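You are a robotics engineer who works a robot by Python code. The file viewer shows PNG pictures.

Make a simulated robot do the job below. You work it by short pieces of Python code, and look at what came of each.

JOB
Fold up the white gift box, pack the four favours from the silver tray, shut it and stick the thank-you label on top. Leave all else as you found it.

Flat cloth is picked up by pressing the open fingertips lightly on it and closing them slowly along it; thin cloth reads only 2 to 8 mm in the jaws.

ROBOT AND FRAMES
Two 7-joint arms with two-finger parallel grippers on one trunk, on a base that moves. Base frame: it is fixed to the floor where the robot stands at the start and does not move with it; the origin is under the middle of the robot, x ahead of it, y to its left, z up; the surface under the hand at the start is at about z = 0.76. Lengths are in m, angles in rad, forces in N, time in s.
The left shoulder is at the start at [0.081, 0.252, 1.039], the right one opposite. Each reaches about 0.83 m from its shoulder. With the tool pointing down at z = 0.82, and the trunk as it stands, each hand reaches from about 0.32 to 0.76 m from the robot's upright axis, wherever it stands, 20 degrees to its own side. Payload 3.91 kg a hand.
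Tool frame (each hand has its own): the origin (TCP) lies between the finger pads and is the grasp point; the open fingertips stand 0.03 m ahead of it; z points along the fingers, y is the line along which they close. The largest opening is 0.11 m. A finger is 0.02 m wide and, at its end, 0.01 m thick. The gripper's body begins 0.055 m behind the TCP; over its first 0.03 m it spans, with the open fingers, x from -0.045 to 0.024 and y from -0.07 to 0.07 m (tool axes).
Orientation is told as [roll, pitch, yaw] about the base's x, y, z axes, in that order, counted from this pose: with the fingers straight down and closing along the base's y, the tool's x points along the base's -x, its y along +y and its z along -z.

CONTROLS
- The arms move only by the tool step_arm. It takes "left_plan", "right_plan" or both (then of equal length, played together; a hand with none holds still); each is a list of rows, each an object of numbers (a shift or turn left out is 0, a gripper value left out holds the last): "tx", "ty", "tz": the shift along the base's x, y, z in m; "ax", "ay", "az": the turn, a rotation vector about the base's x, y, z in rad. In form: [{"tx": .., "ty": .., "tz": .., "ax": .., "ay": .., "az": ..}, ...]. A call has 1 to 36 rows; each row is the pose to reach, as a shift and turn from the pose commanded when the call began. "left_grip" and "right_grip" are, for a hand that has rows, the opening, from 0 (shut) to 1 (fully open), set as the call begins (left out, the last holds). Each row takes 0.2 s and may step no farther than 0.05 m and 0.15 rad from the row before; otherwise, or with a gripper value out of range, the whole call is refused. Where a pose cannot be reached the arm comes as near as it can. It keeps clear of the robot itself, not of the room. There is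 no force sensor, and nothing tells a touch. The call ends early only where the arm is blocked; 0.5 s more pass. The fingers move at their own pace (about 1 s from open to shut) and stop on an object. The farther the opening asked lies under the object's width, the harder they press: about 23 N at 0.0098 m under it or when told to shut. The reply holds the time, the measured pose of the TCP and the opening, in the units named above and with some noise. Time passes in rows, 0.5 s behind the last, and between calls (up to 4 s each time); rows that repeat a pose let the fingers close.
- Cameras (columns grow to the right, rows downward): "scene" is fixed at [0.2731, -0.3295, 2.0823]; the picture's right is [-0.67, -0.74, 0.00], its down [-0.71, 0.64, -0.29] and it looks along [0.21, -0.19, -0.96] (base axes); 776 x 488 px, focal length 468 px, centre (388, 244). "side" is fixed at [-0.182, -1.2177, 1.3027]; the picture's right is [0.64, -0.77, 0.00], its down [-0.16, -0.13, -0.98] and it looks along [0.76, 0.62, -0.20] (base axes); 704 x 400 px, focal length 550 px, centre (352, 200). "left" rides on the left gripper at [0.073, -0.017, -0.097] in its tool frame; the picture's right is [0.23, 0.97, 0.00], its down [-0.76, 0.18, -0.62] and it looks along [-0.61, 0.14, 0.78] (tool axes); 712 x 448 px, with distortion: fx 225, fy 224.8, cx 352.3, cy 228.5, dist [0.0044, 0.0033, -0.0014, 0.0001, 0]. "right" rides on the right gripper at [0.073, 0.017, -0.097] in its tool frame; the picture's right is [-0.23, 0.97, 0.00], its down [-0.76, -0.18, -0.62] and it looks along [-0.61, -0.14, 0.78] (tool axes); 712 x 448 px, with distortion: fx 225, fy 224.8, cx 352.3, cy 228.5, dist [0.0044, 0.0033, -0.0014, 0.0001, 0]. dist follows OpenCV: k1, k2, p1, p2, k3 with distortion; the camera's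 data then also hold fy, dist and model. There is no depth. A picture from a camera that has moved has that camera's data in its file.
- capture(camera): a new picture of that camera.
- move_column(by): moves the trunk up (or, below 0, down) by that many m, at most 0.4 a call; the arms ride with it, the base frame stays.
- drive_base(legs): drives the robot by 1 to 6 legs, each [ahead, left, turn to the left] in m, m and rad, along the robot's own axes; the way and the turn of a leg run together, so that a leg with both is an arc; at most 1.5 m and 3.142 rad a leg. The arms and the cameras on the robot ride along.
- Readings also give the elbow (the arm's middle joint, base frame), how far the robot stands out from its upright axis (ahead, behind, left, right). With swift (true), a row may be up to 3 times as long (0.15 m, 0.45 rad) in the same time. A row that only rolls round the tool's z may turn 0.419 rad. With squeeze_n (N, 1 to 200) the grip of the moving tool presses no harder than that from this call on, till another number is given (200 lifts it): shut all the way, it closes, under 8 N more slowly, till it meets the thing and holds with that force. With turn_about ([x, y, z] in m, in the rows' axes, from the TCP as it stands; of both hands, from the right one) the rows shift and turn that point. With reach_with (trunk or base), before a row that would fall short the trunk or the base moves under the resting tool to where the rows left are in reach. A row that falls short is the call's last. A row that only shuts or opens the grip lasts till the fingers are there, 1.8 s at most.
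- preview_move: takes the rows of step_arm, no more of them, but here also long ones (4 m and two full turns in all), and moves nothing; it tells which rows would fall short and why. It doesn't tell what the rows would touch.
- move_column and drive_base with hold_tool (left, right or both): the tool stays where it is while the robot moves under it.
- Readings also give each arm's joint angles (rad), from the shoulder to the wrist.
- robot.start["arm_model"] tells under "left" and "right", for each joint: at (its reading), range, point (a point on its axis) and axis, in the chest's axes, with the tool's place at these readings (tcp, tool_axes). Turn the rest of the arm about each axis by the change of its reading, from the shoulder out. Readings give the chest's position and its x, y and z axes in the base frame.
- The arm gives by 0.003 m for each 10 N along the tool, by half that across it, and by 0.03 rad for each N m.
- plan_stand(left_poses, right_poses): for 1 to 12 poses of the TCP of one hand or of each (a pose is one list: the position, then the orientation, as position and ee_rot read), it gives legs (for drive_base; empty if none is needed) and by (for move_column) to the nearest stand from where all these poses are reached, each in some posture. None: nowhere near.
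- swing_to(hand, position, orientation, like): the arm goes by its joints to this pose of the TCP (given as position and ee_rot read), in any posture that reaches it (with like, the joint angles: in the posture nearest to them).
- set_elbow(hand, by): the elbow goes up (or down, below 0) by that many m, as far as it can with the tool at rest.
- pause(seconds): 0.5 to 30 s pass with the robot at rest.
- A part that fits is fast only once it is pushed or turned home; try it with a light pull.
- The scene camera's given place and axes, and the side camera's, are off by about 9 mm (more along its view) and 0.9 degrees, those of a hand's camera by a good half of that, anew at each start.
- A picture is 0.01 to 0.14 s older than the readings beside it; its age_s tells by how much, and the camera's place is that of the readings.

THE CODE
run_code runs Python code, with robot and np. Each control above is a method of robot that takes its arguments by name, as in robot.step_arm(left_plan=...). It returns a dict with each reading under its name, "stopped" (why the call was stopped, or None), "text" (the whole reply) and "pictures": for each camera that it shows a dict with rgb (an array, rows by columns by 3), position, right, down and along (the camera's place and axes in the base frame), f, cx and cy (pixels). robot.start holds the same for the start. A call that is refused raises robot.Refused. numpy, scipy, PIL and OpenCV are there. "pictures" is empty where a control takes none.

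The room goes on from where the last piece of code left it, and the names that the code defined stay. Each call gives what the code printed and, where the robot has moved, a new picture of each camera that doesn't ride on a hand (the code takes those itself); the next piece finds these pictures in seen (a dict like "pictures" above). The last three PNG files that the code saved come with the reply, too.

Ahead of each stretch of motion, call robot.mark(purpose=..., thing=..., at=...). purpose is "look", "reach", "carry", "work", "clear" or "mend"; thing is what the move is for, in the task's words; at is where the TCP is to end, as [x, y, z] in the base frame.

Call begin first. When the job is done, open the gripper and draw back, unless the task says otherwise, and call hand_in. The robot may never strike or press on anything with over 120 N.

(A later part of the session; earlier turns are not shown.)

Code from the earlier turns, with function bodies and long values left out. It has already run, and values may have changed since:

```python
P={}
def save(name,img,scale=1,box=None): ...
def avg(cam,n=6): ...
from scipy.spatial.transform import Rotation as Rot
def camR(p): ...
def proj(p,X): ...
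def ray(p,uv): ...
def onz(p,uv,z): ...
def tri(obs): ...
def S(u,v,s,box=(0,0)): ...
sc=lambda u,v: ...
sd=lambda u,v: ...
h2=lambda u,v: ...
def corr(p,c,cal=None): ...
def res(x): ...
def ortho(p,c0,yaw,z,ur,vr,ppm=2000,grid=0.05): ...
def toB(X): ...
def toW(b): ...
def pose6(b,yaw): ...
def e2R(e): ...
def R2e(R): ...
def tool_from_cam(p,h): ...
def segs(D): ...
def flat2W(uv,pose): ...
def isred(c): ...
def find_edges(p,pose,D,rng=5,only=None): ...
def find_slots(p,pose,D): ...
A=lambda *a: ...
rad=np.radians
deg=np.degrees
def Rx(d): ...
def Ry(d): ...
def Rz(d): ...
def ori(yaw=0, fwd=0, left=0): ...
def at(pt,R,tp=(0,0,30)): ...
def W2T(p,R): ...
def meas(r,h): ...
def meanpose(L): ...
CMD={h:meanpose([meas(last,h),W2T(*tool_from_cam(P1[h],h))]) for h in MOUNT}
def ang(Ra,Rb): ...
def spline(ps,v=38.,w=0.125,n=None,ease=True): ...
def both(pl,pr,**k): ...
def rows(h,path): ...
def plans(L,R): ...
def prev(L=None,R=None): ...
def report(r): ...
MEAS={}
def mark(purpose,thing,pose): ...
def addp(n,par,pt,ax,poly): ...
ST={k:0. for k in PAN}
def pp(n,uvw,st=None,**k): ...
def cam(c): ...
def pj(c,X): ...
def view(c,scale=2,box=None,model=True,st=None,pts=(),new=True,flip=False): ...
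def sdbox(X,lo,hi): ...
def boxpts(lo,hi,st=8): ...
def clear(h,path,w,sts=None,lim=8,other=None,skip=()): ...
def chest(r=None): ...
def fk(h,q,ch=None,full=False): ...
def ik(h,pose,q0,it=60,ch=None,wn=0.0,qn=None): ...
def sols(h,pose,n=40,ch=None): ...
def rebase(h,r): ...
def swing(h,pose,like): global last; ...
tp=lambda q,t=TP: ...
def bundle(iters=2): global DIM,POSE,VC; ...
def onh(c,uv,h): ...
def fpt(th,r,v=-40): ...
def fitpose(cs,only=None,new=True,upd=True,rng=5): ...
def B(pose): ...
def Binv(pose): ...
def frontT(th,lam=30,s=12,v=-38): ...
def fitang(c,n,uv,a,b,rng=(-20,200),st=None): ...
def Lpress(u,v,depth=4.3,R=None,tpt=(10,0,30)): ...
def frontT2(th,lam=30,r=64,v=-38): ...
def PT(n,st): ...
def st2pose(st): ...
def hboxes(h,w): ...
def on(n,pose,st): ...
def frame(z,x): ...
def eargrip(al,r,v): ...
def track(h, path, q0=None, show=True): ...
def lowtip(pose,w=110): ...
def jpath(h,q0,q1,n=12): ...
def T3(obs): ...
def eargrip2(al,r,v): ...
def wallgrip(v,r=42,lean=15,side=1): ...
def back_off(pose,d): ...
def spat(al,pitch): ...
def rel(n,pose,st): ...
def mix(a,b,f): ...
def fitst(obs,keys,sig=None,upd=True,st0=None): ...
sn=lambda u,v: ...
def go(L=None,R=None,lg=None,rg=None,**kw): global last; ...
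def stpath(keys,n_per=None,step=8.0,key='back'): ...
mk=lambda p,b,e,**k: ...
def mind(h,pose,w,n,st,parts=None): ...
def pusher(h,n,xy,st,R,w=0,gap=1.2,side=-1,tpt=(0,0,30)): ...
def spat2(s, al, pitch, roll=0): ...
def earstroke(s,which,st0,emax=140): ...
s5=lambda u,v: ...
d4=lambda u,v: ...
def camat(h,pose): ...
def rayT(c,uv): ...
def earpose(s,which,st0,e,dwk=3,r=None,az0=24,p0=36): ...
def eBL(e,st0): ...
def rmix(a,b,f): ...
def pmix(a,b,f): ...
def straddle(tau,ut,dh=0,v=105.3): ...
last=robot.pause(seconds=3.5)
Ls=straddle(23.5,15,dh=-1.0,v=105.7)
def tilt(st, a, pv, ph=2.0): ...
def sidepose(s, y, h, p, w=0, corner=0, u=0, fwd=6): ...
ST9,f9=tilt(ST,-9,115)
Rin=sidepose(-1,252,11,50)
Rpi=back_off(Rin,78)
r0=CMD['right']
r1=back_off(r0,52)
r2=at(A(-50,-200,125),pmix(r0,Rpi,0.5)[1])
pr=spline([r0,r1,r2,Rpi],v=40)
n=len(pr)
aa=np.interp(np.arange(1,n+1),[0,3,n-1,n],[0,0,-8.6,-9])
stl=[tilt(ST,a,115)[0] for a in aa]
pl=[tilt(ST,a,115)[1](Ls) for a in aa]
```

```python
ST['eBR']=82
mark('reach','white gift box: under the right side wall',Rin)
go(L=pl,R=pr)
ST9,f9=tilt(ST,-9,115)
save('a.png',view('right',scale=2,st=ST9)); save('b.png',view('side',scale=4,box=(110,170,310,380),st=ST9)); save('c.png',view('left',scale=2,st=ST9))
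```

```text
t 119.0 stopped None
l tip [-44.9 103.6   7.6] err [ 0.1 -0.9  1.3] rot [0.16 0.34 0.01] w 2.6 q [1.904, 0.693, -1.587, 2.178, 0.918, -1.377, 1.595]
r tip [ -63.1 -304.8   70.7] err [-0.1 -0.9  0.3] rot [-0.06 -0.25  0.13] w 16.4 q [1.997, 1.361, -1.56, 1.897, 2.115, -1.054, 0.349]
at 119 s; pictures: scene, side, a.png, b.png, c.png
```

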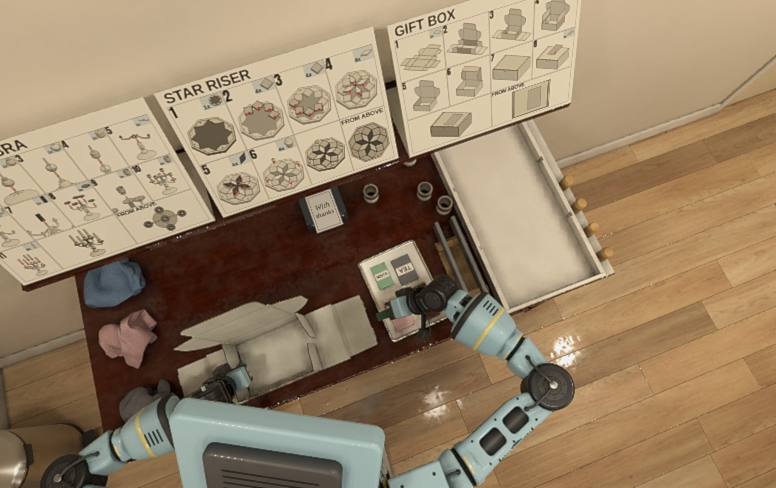

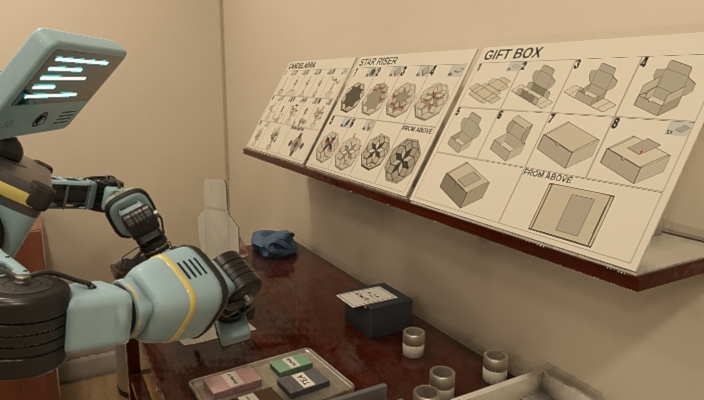

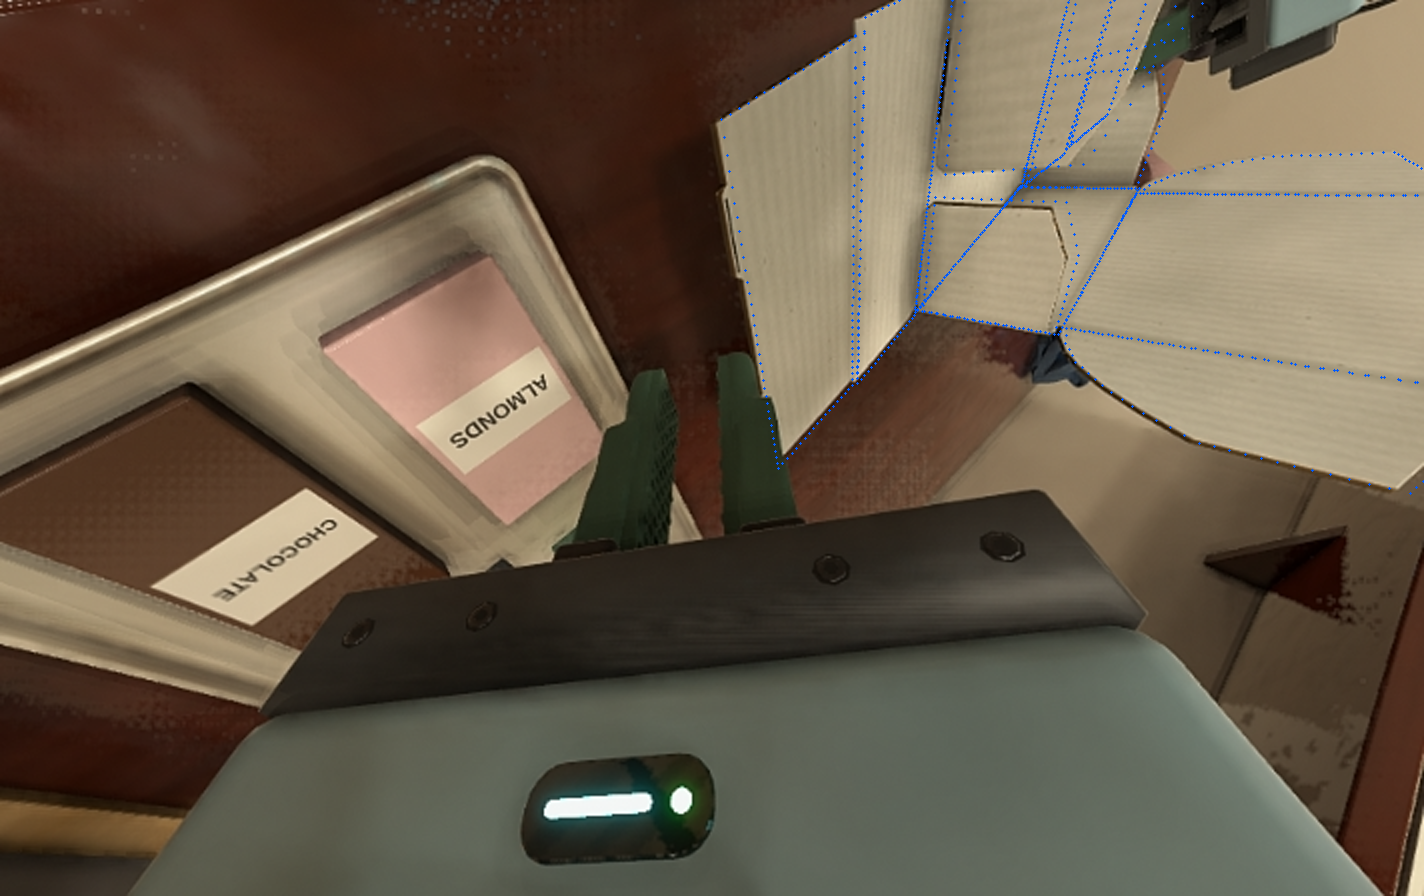

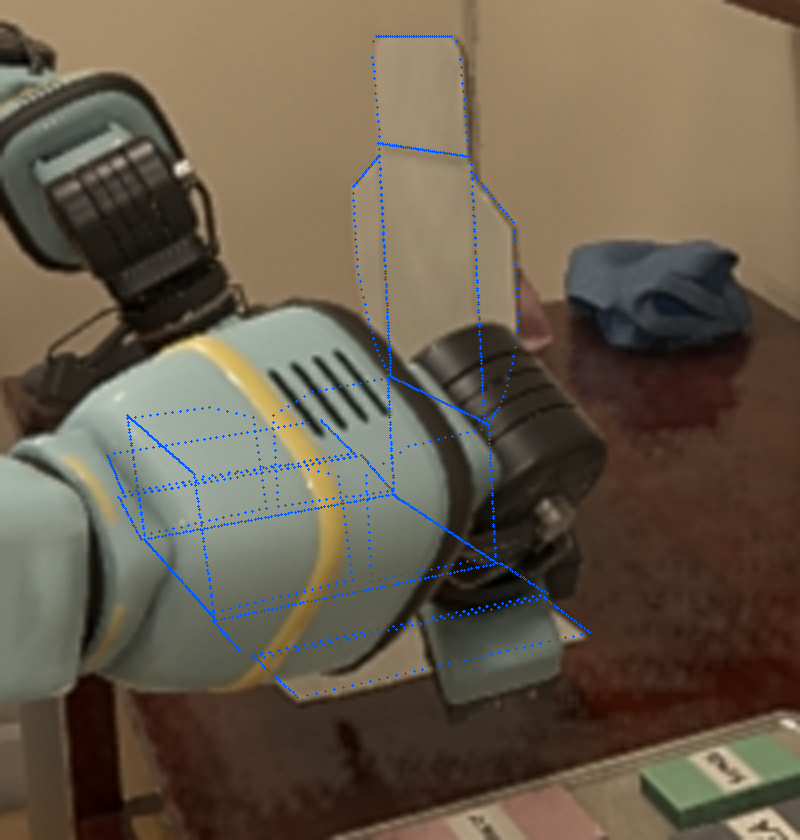

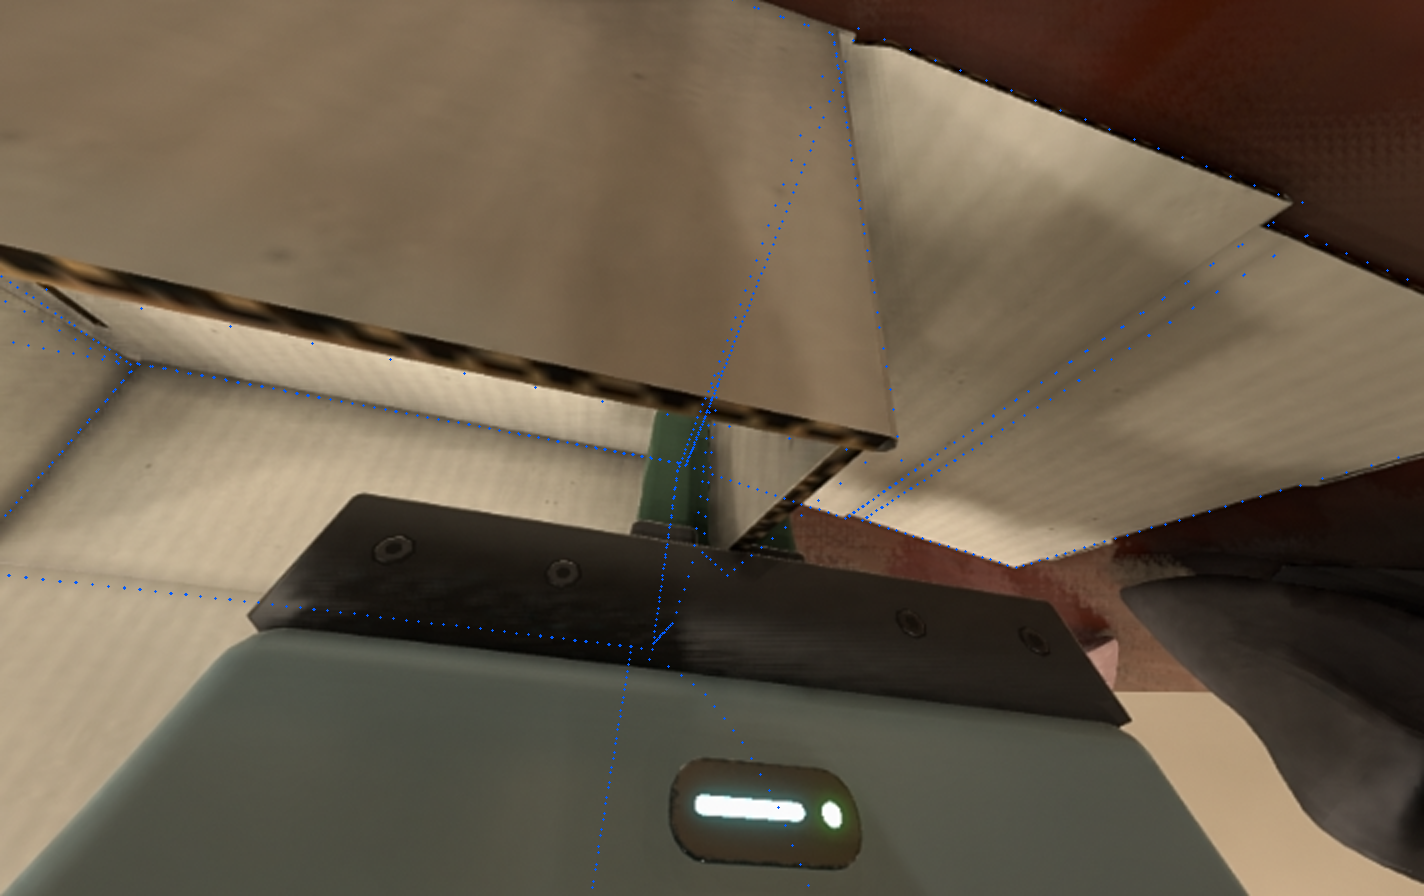

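```python
ST['eBR']=87
ks=[(286,52),(268,30),(254,17),(244,25),(232,39),(219,54),(207,66),(201,71)]
pr=[sidepose(-1,y,h,50) for y,h in ks]
aa=[-9,-9,-9,-8,-5.5,-2.8,-0.6,0]
pl=[tilt(ST,a,115)[1](Ls) for a in aa]
Ls2=(Ls[0]+A(0,0,-1.5),Ls[1]); pl[-1]=Ls2
prev(L=pl,R=pr)
mark('work','white gift box: raise the right side wall',pr[-1])
go(L=pl,R=pr,rg=0)
sx={**ST,'outR':30,'spR':10,'inR':10}
save('a.png',view('right',scale=2,st=sx)); save('b.png',view('scene',scale=4,box=(160,260,420,420),st=sx)); save('c.png',view('left',scale=2,st=sx))
```

```text
preview: every row is in reach
t 121.0 stopped None
l tip [-44.8 103.6   7.8] err [0.1 0.1 4.3] rot [-0.65 -0.14 -0.04] w 2.5 q [1.967, 0.6, -1.627, 2.15, 0.944, -1.52, 1.606]
r tip [ -56.6 -202.6   70.4] err [-0.5  0.4 -0.6] rot [-0.1  -0.22  0.15] w 0.3 q [2.098, 1.176, -1.656, 2.021, 1.963, -0.899, 0.672]
at 121 s; pictures: scene, side, a.png, b.png, c.png
```

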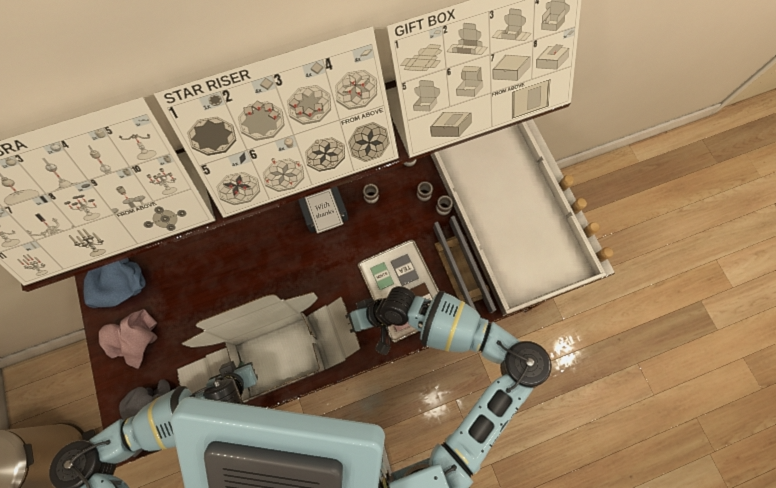

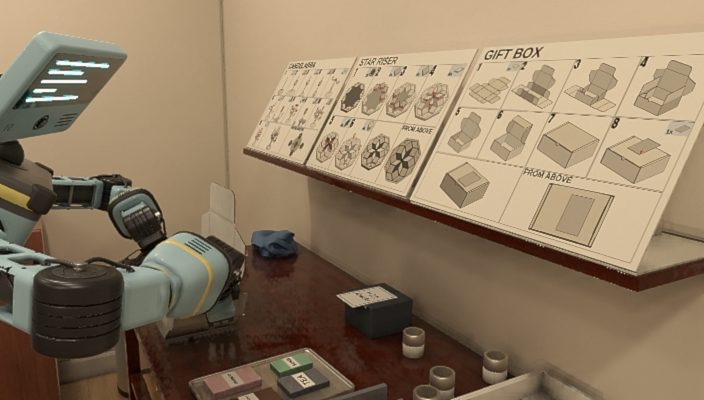

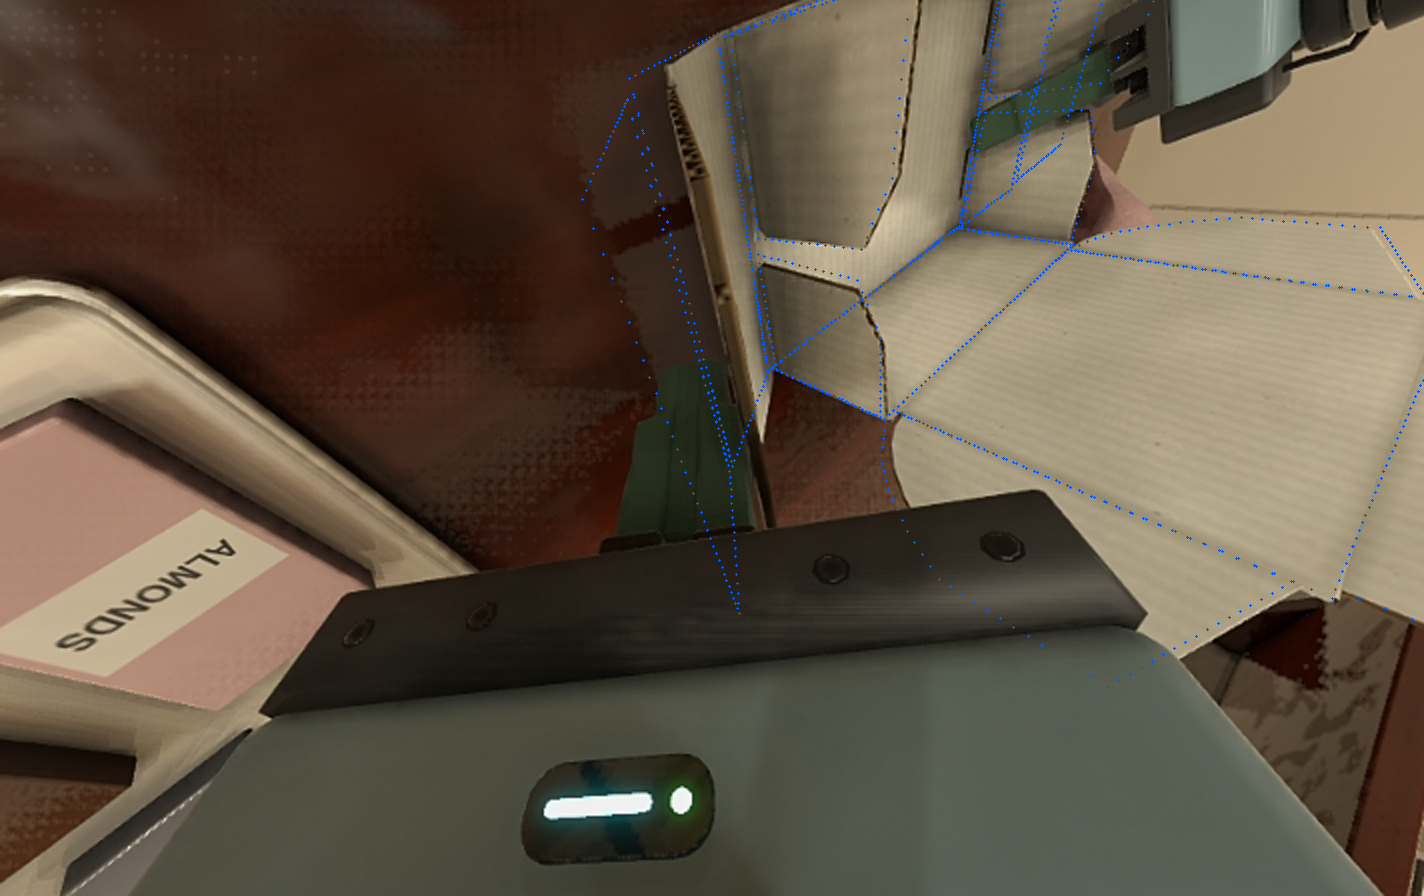

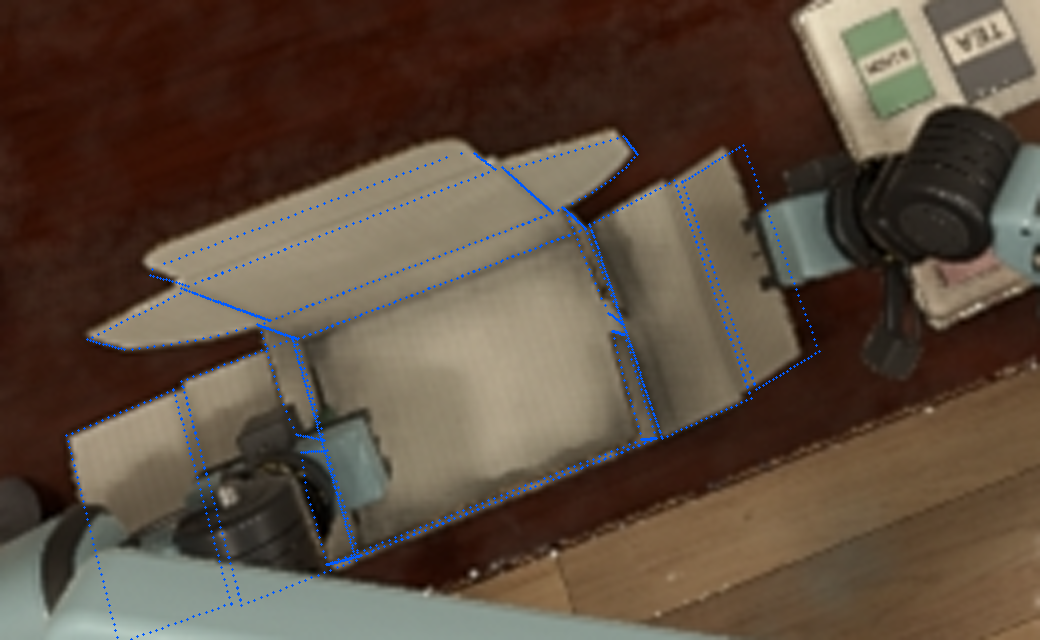

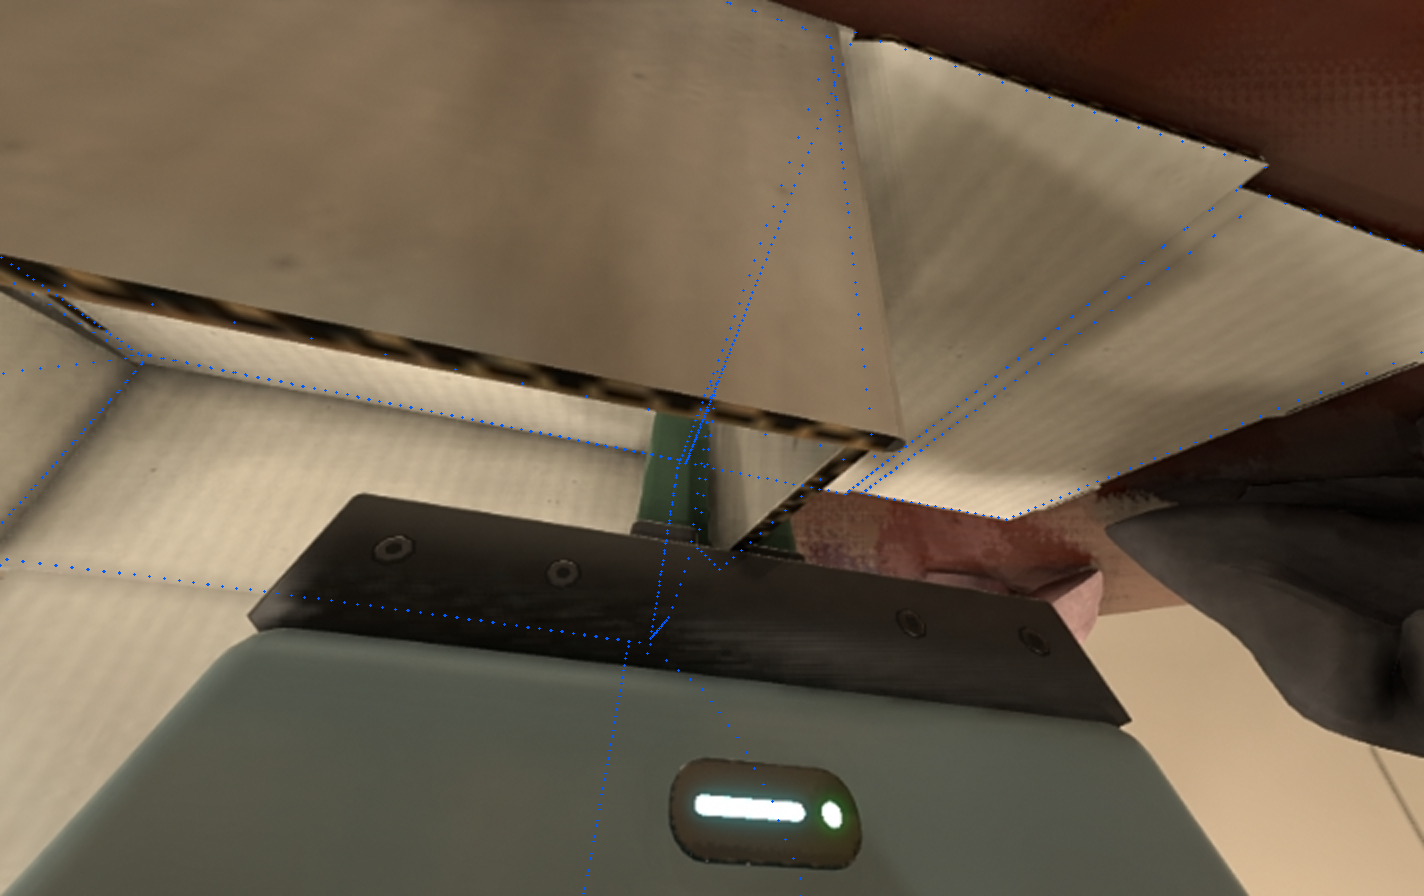

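```python
o4=lambda x,y:S(x,y,4,(160,260))
obs=[('right','outR',(-78,-187.5),S(668,67,2)),('right','outR',(78,-187.5),S(764,442,2)),('right','inR',[(-71.4,-269.3),(71.4,-269.3)],S(688,130,2)),('right','inR',[(-71.4,-269.3),(71.4,-269.3)],S(731,345,2)),
('scene','inR',(71.4,-269.3),o4(724,148)),('scene','inR',(-71.4,-269.3),o4(799,355)),('scene','outR',(78,-187.5),o4(664,181)),('right','back',(155,-105),S(889,418,2)),('right','back',(155,105),S(1073,243,2)),('right','eBR',(138,-178),S(860,292,2)),('right','eFR',(-138,-178),S(866,247,2)),('right','base',(76.5,105,.9),S(962,228,2))]
o=fitst(obs,['outR','spR','inR','du','dv','back','front','eBR','eFR'],sig={'spR':5,'inR':5,'du':1,'dv':1},st0={**ST,'outR':38,'spR':8,'inR':8},upd=False)
W=56
# inner finger's pad corner on its arc, then the straddle
arc=[(193,80),(181,92),(165,103),(147,111),(128,116),(109,118),(92,117),(78,113)]
prB=[sidepose(-1,y,h,50,W,1) for y,h in arc]
prB[0]=pmix(CMD['right'],prB[1],0.3)
for p in prB:
    b=Binv(p); print(np.round(tp(b,(0,W/2,30))),np.round(tp(b,(0,-W/2,30))))
clear('right',prB,W,{**ST,'outR':90,'spR':22,'inR':22},other=(Ls2,2),lim=14,skip=('outR','spR','inR'))
K=[sidepose(-1,117,66,52,W,-1),sidepose(-1,110.7,57,57,W,-1),sidepose(-1,110.5,54,64,W,-1),sidepose(-1,110.5,51,71,W,-1),sidepose(-1,110.5,48,78,W,-1),sidepose(-1,110.5,45,85,W,-1),sidepose(-1,110.5,42,90,W,-1)]
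for p in K:
    b=Binv(p); print(np.round(tp(b,(0,W/2,30))),np.round(tp(b,(0,-W/2,30))))
clear('right',K,W,{**ST,'outR':90,'spR':60,'inR':60},other=(Ls2,2),lim=14,skip=('spR','inR'))
q=track('right',prB+K)
```

```text
{'outR': 36.5, 'spR': 9.1, 'inR': 8.9, 'du': -58.5, 'dv': 1.5, 'back': 85.8, 'front': 88.6, 'eBR': 82.3, 'eFR': 89.2} res [ 0.5 -0.3 -5.  10.5 -0.5  0.4 -0.7  0.2 -0.5  0.7 -0.7  0.4 -0.8  0.7  0.3  1.8 -0.5 -0.6 -0.  -0.  -0.8 -1. ]
[  -0. -180.   90.] [  -0. -223.   54.]
[  -0. -181.   92.] [  -0. -224.   56.]
[  -0. -165.  103.] [  -0. -208.   67.]
[   0. -147.  111.] [   0. -190.   75.]
[   0. -128.  116.] [   0. -171.   80.]
[   0. -109.  118.] [   0. -152.   82.]
[ -0. -92. 117.] [  -0. -135.   81.]
[ -0. -78. 113.] [  -0. -121.   77.]
clear right {}
[  0. -73. 100.] [   0. -117.   66.]
[  0. -64.  87.] [   0. -111.   57.]
[  0. -60.  79.] [   0. -111.   54.]
[  0. -58.  69.] [   0. -111.   51.]
[  0. -56.  60.] [   0. -110.   48.]
[ -0. -55.  50.] [  -0. -111.   45.]
[ -0. -55.  42.] [  -0. -111.   42.]
clear right {('tip-', 'eFR'): (2.7, 2), ('tip-', 'eBR'): (1.7, 6), ('tip-', 'outR'): (1.6, 1), ('fin-', 'outR'): (2.0, 6), ('fin-', 'eFR'): (3.2, 6), ('fin-', 'eBR'): (4.8, 6)}
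[ 2.1   1.17 -1.65  2.01  1.97 -0.9   0.67] err 0.0 wrist [ -77. -344.  239.] elbow [-305. -550.  275.]
[ 2.1   1.18 -1.65  2.01  1.98 -0.91  0.67] err 0.0 wrist [ -77. -345.  242.] elbow [-306. -550.  276.]
[ 2.13  1.15 -1.65  2.03  1.96 -0.91  0.73] err 0.0 wrist [ -78. -329.  253.] elbow [-297. -545.  280.]
[ 2.15  1.11 -1.65  2.05  1.93 -0.9   0.8 ] err 0.0 wrist [ -78. -311.  261.] elbow [-285. -539.  283.]
[ 2.16  1.06 -1.65  2.06  1.91 -0.88  0.87] err 0.0 wrist [ -78. -292.  266.] elbow [-273. -531.  286.]
[ 2.17  1.02 -1.65  2.07  1.87 -0.87  0.93] err 0.0 wrist [ -78. -273.  268.] elbow [-260. -522.  288.]
[ 2.18  0.97 -1.66  2.07  1.84 -0.85  0.99] err 0.0 wrist [ -78. -256.  267.] elbow [-248. -513.  288.]
[ 2.17  0.94 -1.67  2.07  1.81 -0.83  1.03] err 0.0 wrist [ -79. -242.  263.] elbow [-239. -505.  288.]
[ 2.18  0.91 -1.7   2.06  1.76 -0.83  1.08] err 0.0 wrist [ -79. -232.  256.] elbow [-231. -498.  288.]
[ 2.21  0.84 -1.73  2.06  1.68 -0.87  1.17] err 0.0 wrist [ -79. -209.  256.] elbow [-216. -483.  295.]
[ 2.25  0.76 -1.77  2.05  1.63 -0.96  1.26] err 0.0 wrist [ -79. -184.  263.] elbow [-200. -464.  307.]
[ 2.29  0.68 -1.8   2.03  1.59 -1.05  1.33] err 0.0 wrist [ -80. -158.  267.] elbow [-185. -443.  319.]
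[ 2.33  0.6  -1.83  2.    1.57 -1.14  1.38] err 0.0 wrist [ -80. -131.  268.] elbow [-171. -419.  329.]
[ 2.35  0.51 -1.86  1.96  1.57 -1.22  1.43] err 0.0 wrist [ -80. -104.  265.] elbow [-159. -394.  337.]
[ 2.36  0.45 -1.89  1.93  1.56 -1.28  1.45] err 0.0 wrist [-81. -85. 261.] elbow [-151. -374.  342.]
at 121 s; pictures: none, as the robot has not moved
```

```python
ST.update(back=86,front=88,eBR=84,eFR=89)
pr=[pmix(CMD['right'],prB[1],0.35)]+prB[1:]
prev(R=pr)
mark('work','white gift box: roll the right side wall over the ears',pr[-1])
go(R=pr,rg=W)
sx={**ST,'outR':90,'spR':23,'inR':23,'eBR':90,'eFR':90}
save('a.png',view('right',scale=2,st=sx)); save('b.png',view('scene',scale=4,box=(160,260,420,420),st=sx)); save('c.png',view('left',scale=2,st=sx))
```

```text
preview: every row is in reach
t 123.1 stopped None
l tip [-44.8 103.7   7.6] err [0.  0.1 4.1] rot [-0.57 -0.05 -0.06] w 2.5 q [1.958, 0.599, -1.632, 2.143, 0.939, -1.515, 1.604]
r tip [ -57.8 -102.5   97.2] err [-0.4 -1.   2.2] rot [-0.14 -0.04  0.06] w 56.0 q [2.173, 0.939, -1.681, 2.072, 1.806, -0.822, 1.033]
at 123 s; pictures: scene, side, a.png, b.png, c.png
```

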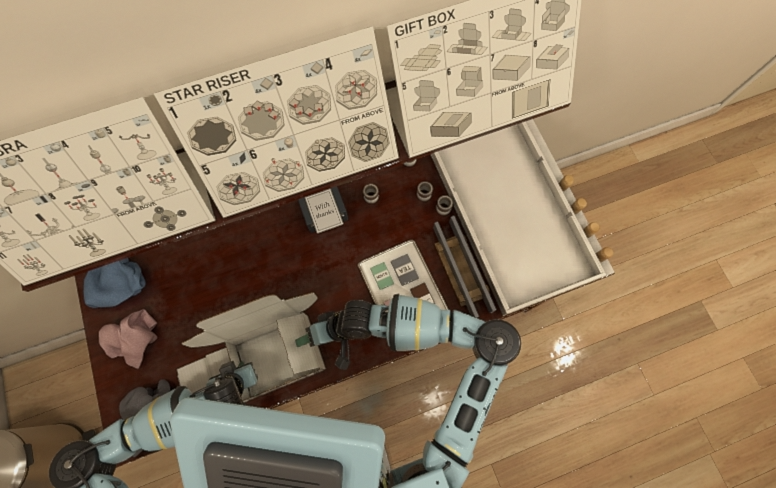

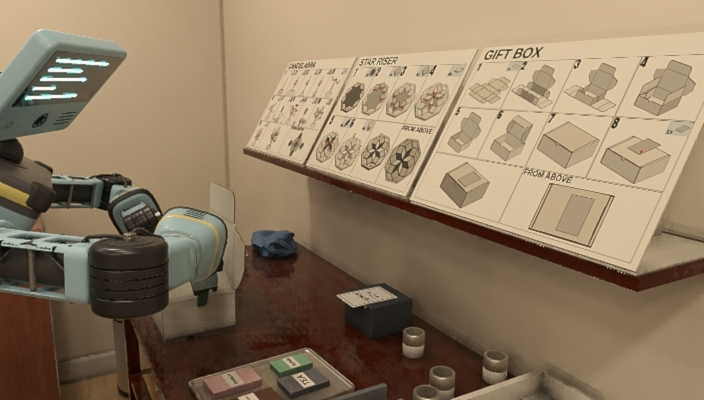

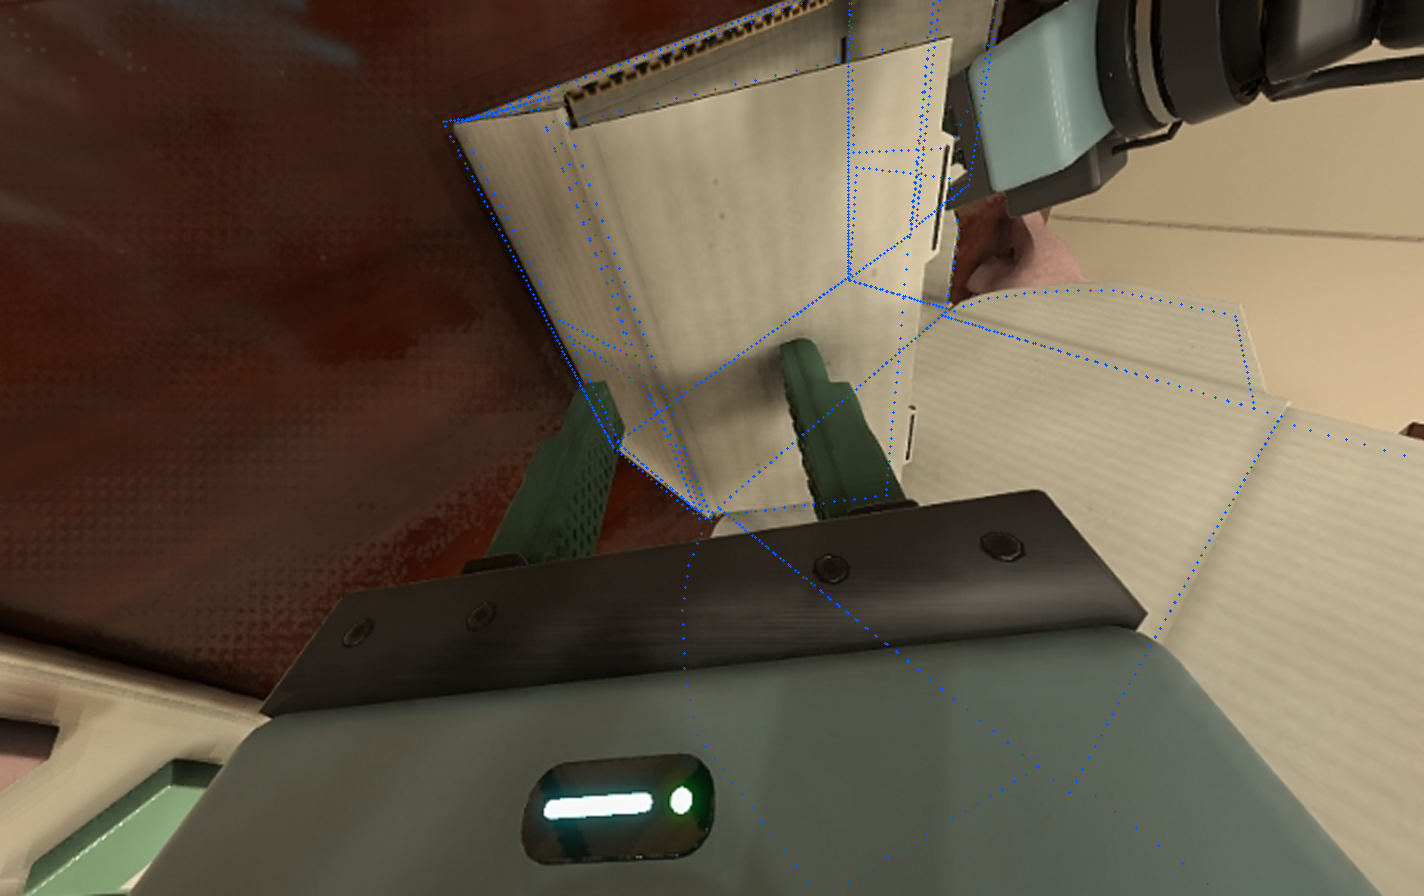

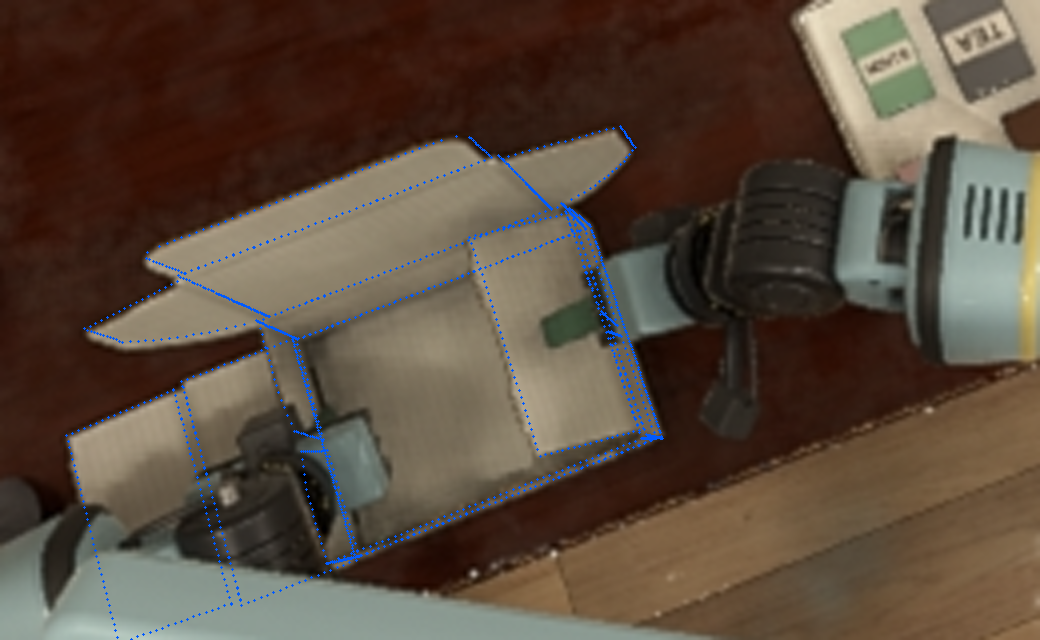

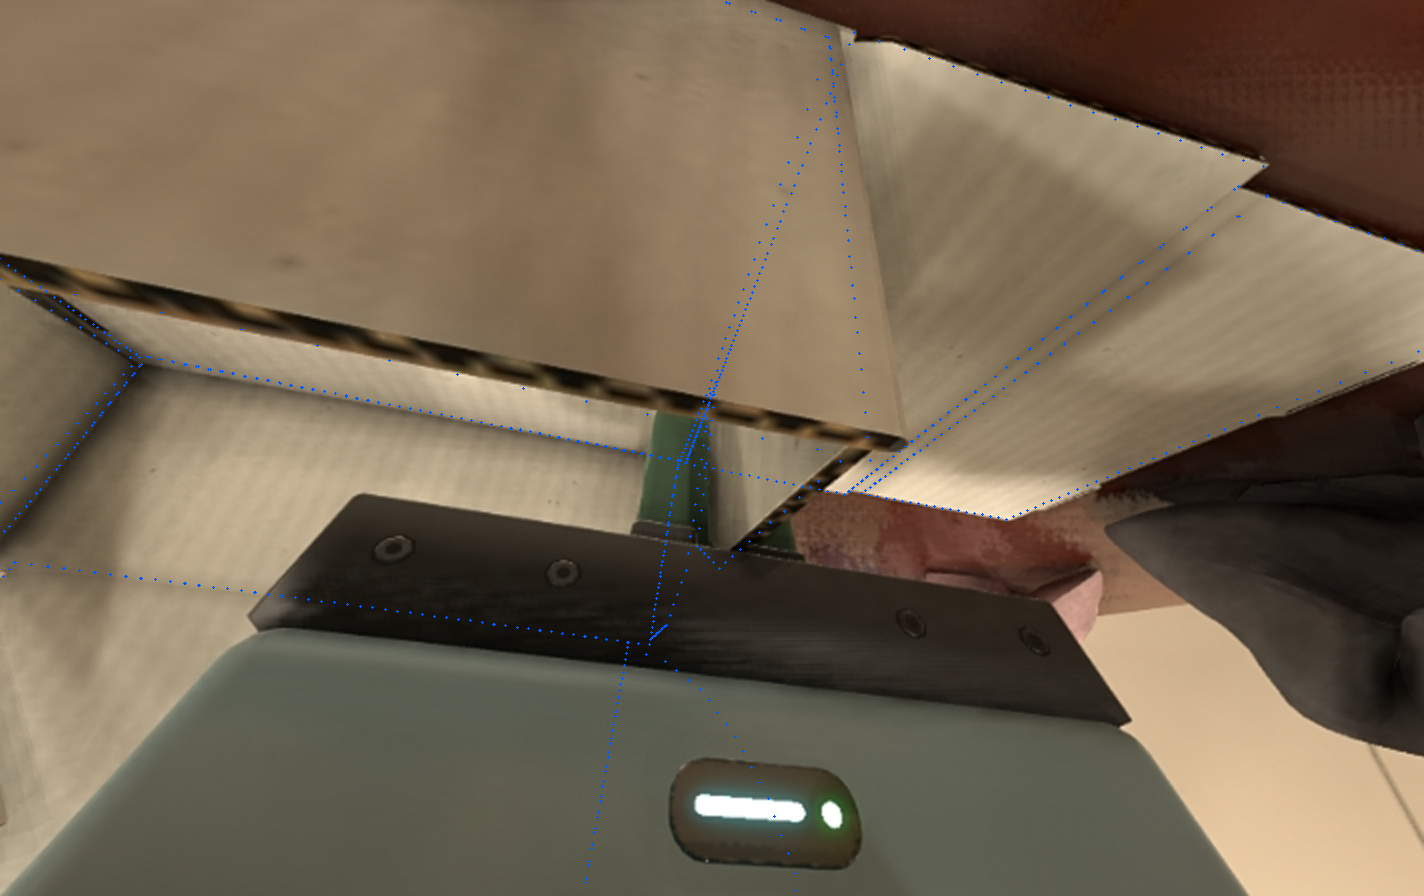

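```python
obs=[('right','outR',(-77,-108.5,-1),S(453,125,2)),('right','outR',(-78,-187.5,-1),S(567,103,2)),('right','outR',(77,-108.5,-1),S(621,450,2)),('right','outR',(78,-187.5,-1),S(712,518,2)),
('right','inR',(-71.4,-269.3,-1),S(952,38,2)),('right','back',(155,105),S(949,308,2)),('right','lid',(305,97),S(1285,401,2)),('right','front',(-155,-105),S(567,96,2)),
('left','front',(-155,106),S(905,444,2)),('left','base',(-76.5,105,0),S(838,28,2)),('left','outL',(-78,187.5,.9),S(1269,163,2)),('left','inL',(71.4,269.3,.9),S(1010,519,2)),('left','base',(76.5,-105,.9),S(143,364,2)),
('scene','inR',(71.4,-269.3),o4(467,240)),('scene','inR',(-71.4,-269.3),o4(537,455)),('scene','inL',(71.4,269.3),o4(68,436))]
o=fitst(obs,['outR','spR','inR','du','dv','dyaw','back','front','roll','dh'],sig={'spR':3,'inR':3,'outR':1,'dh':1},st0=sx,upd=False)
for h in('left','right'):
    m=W2T(*tool_from_cam(P[h],h)); print(h,np.round(m[0]-MEAS[h][0],1),np.round(deg(Rot.from_matrix(m[1]@MEAS[h][1].T).as_rotvec()),2))
sy={**sx,**o}
print(np.round(pp('outR',[A(0,-108.5,0),A(0,-165,0),A(0,-187.5,0)],sy),1), np.round(pp('outR',[A(0,-108.5,0),A(0,-165,0),A(0,-187.5,0)],sx),1))
save('a.png',view('right',scale=4,box=(200,0,500,290),st=sy,new=False))
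```

```text
{'outR': 91.4, 'spR': 19.8, 'inR': 21.7, 'du': -58.6, 'dv': -0.5, 'dyaw': 0.9, 'back': 86.7, 'front': 88.4, 'roll': -1.1, 'dh': 1.1} res [-2.7  0.5 -5.   1.2 -2.7 -1.3 -1.5 -1.4  0.5 -2.5  0.1 -2.  -0.2  0.1 -1.7  0.9  3.1  1.7 -1.   1.3 -0.5 -3.7 -1.1 -4.2  2.4  0.1 -0.8 -0.7 -0.5
  0.5  0.1  0.4]
left [ 0.3 -0.  -0.4] [0.06 0.01 0.01]
right [1.  0.6 0.1] [ 0.02 -0.11  0.06]
[[ -56.8 -109.     3.2]
 [ -56.9 -106.5   59.6]
 [ -56.9 -105.5   82.1]] [[ -57.3 -110.5    1. ]
 [ -57.3 -110.5   57.5]
 [ -57.3 -110.5   80. ]]
at 123 s; pictures: a.png
```

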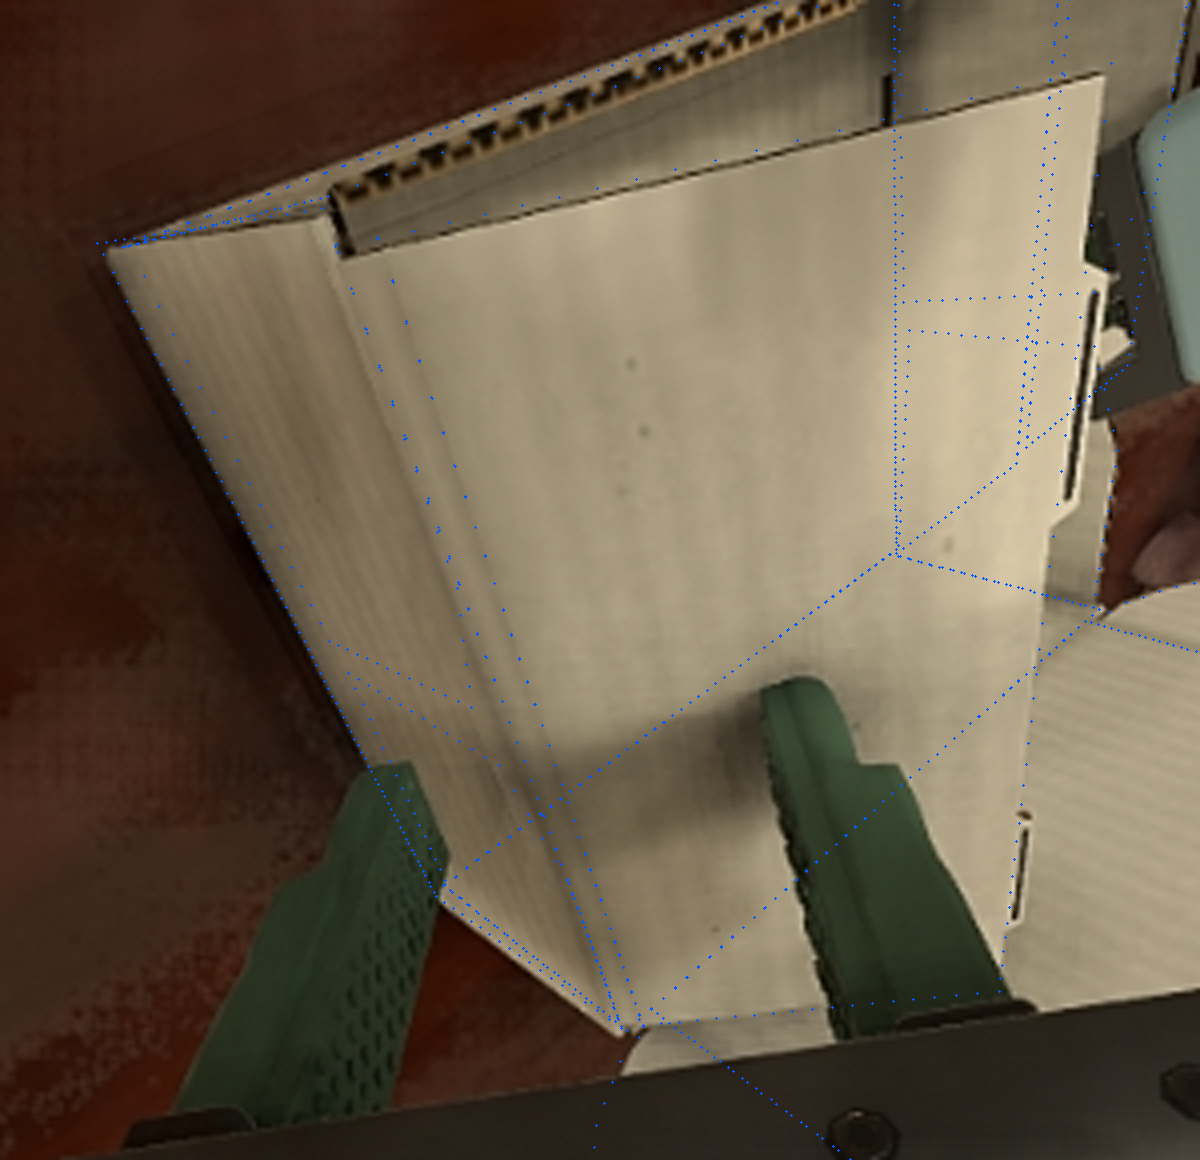

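```python
ST.update(dv=-0.8,dyaw=0.8,back=86.5,front=88,eBR=90,eFR=90,outR=90)
K=[sidepose(-1,116,67,52,W,-1),sidepose(-1,110,58,57,W,-1),sidepose(-1,109.5,54,64,W,-1),sidepose(-1,109.5,51,71,W,-1),sidepose(-1,109.5,48,78,W,-1),sidepose(-1,109.5,45,84,W,-1),sidepose(-1,109.5,43,88,W,-1)]
prev(R=K)
mark('work','white gift box: turn the right inner wall down',K[-1])
go(R=K)
sx={**ST,'spR':62,'inR':62}
save('a.png',view('right',scale=2,st=sx)); save('b.png',view('side',scale=4,box=(110,170,310,380),st=sx)); save('c.png',view('left',scale=2,st=sx))
```

```text
preview: every row is in reach
t 125.0 stopped None
l tip [-45.2 102.9   7.8] err [-0.3 -0.9  4.3] rot [-0.02  0.02  0.06] w 2.6 q [1.969, 0.592, -1.628, 2.142, 0.948, -1.529, 1.604]
r tip [-57.5 -83.4  47.2] err [-0.1 -1.   3.3] rot [-0.08 -0.18  0.1 ] w 56.9 q [2.374, 0.463, -1.892, 1.948, 1.576, -1.248, 1.445]
at 125 s; pictures: scene, side, a.png, b.png, c.png
```

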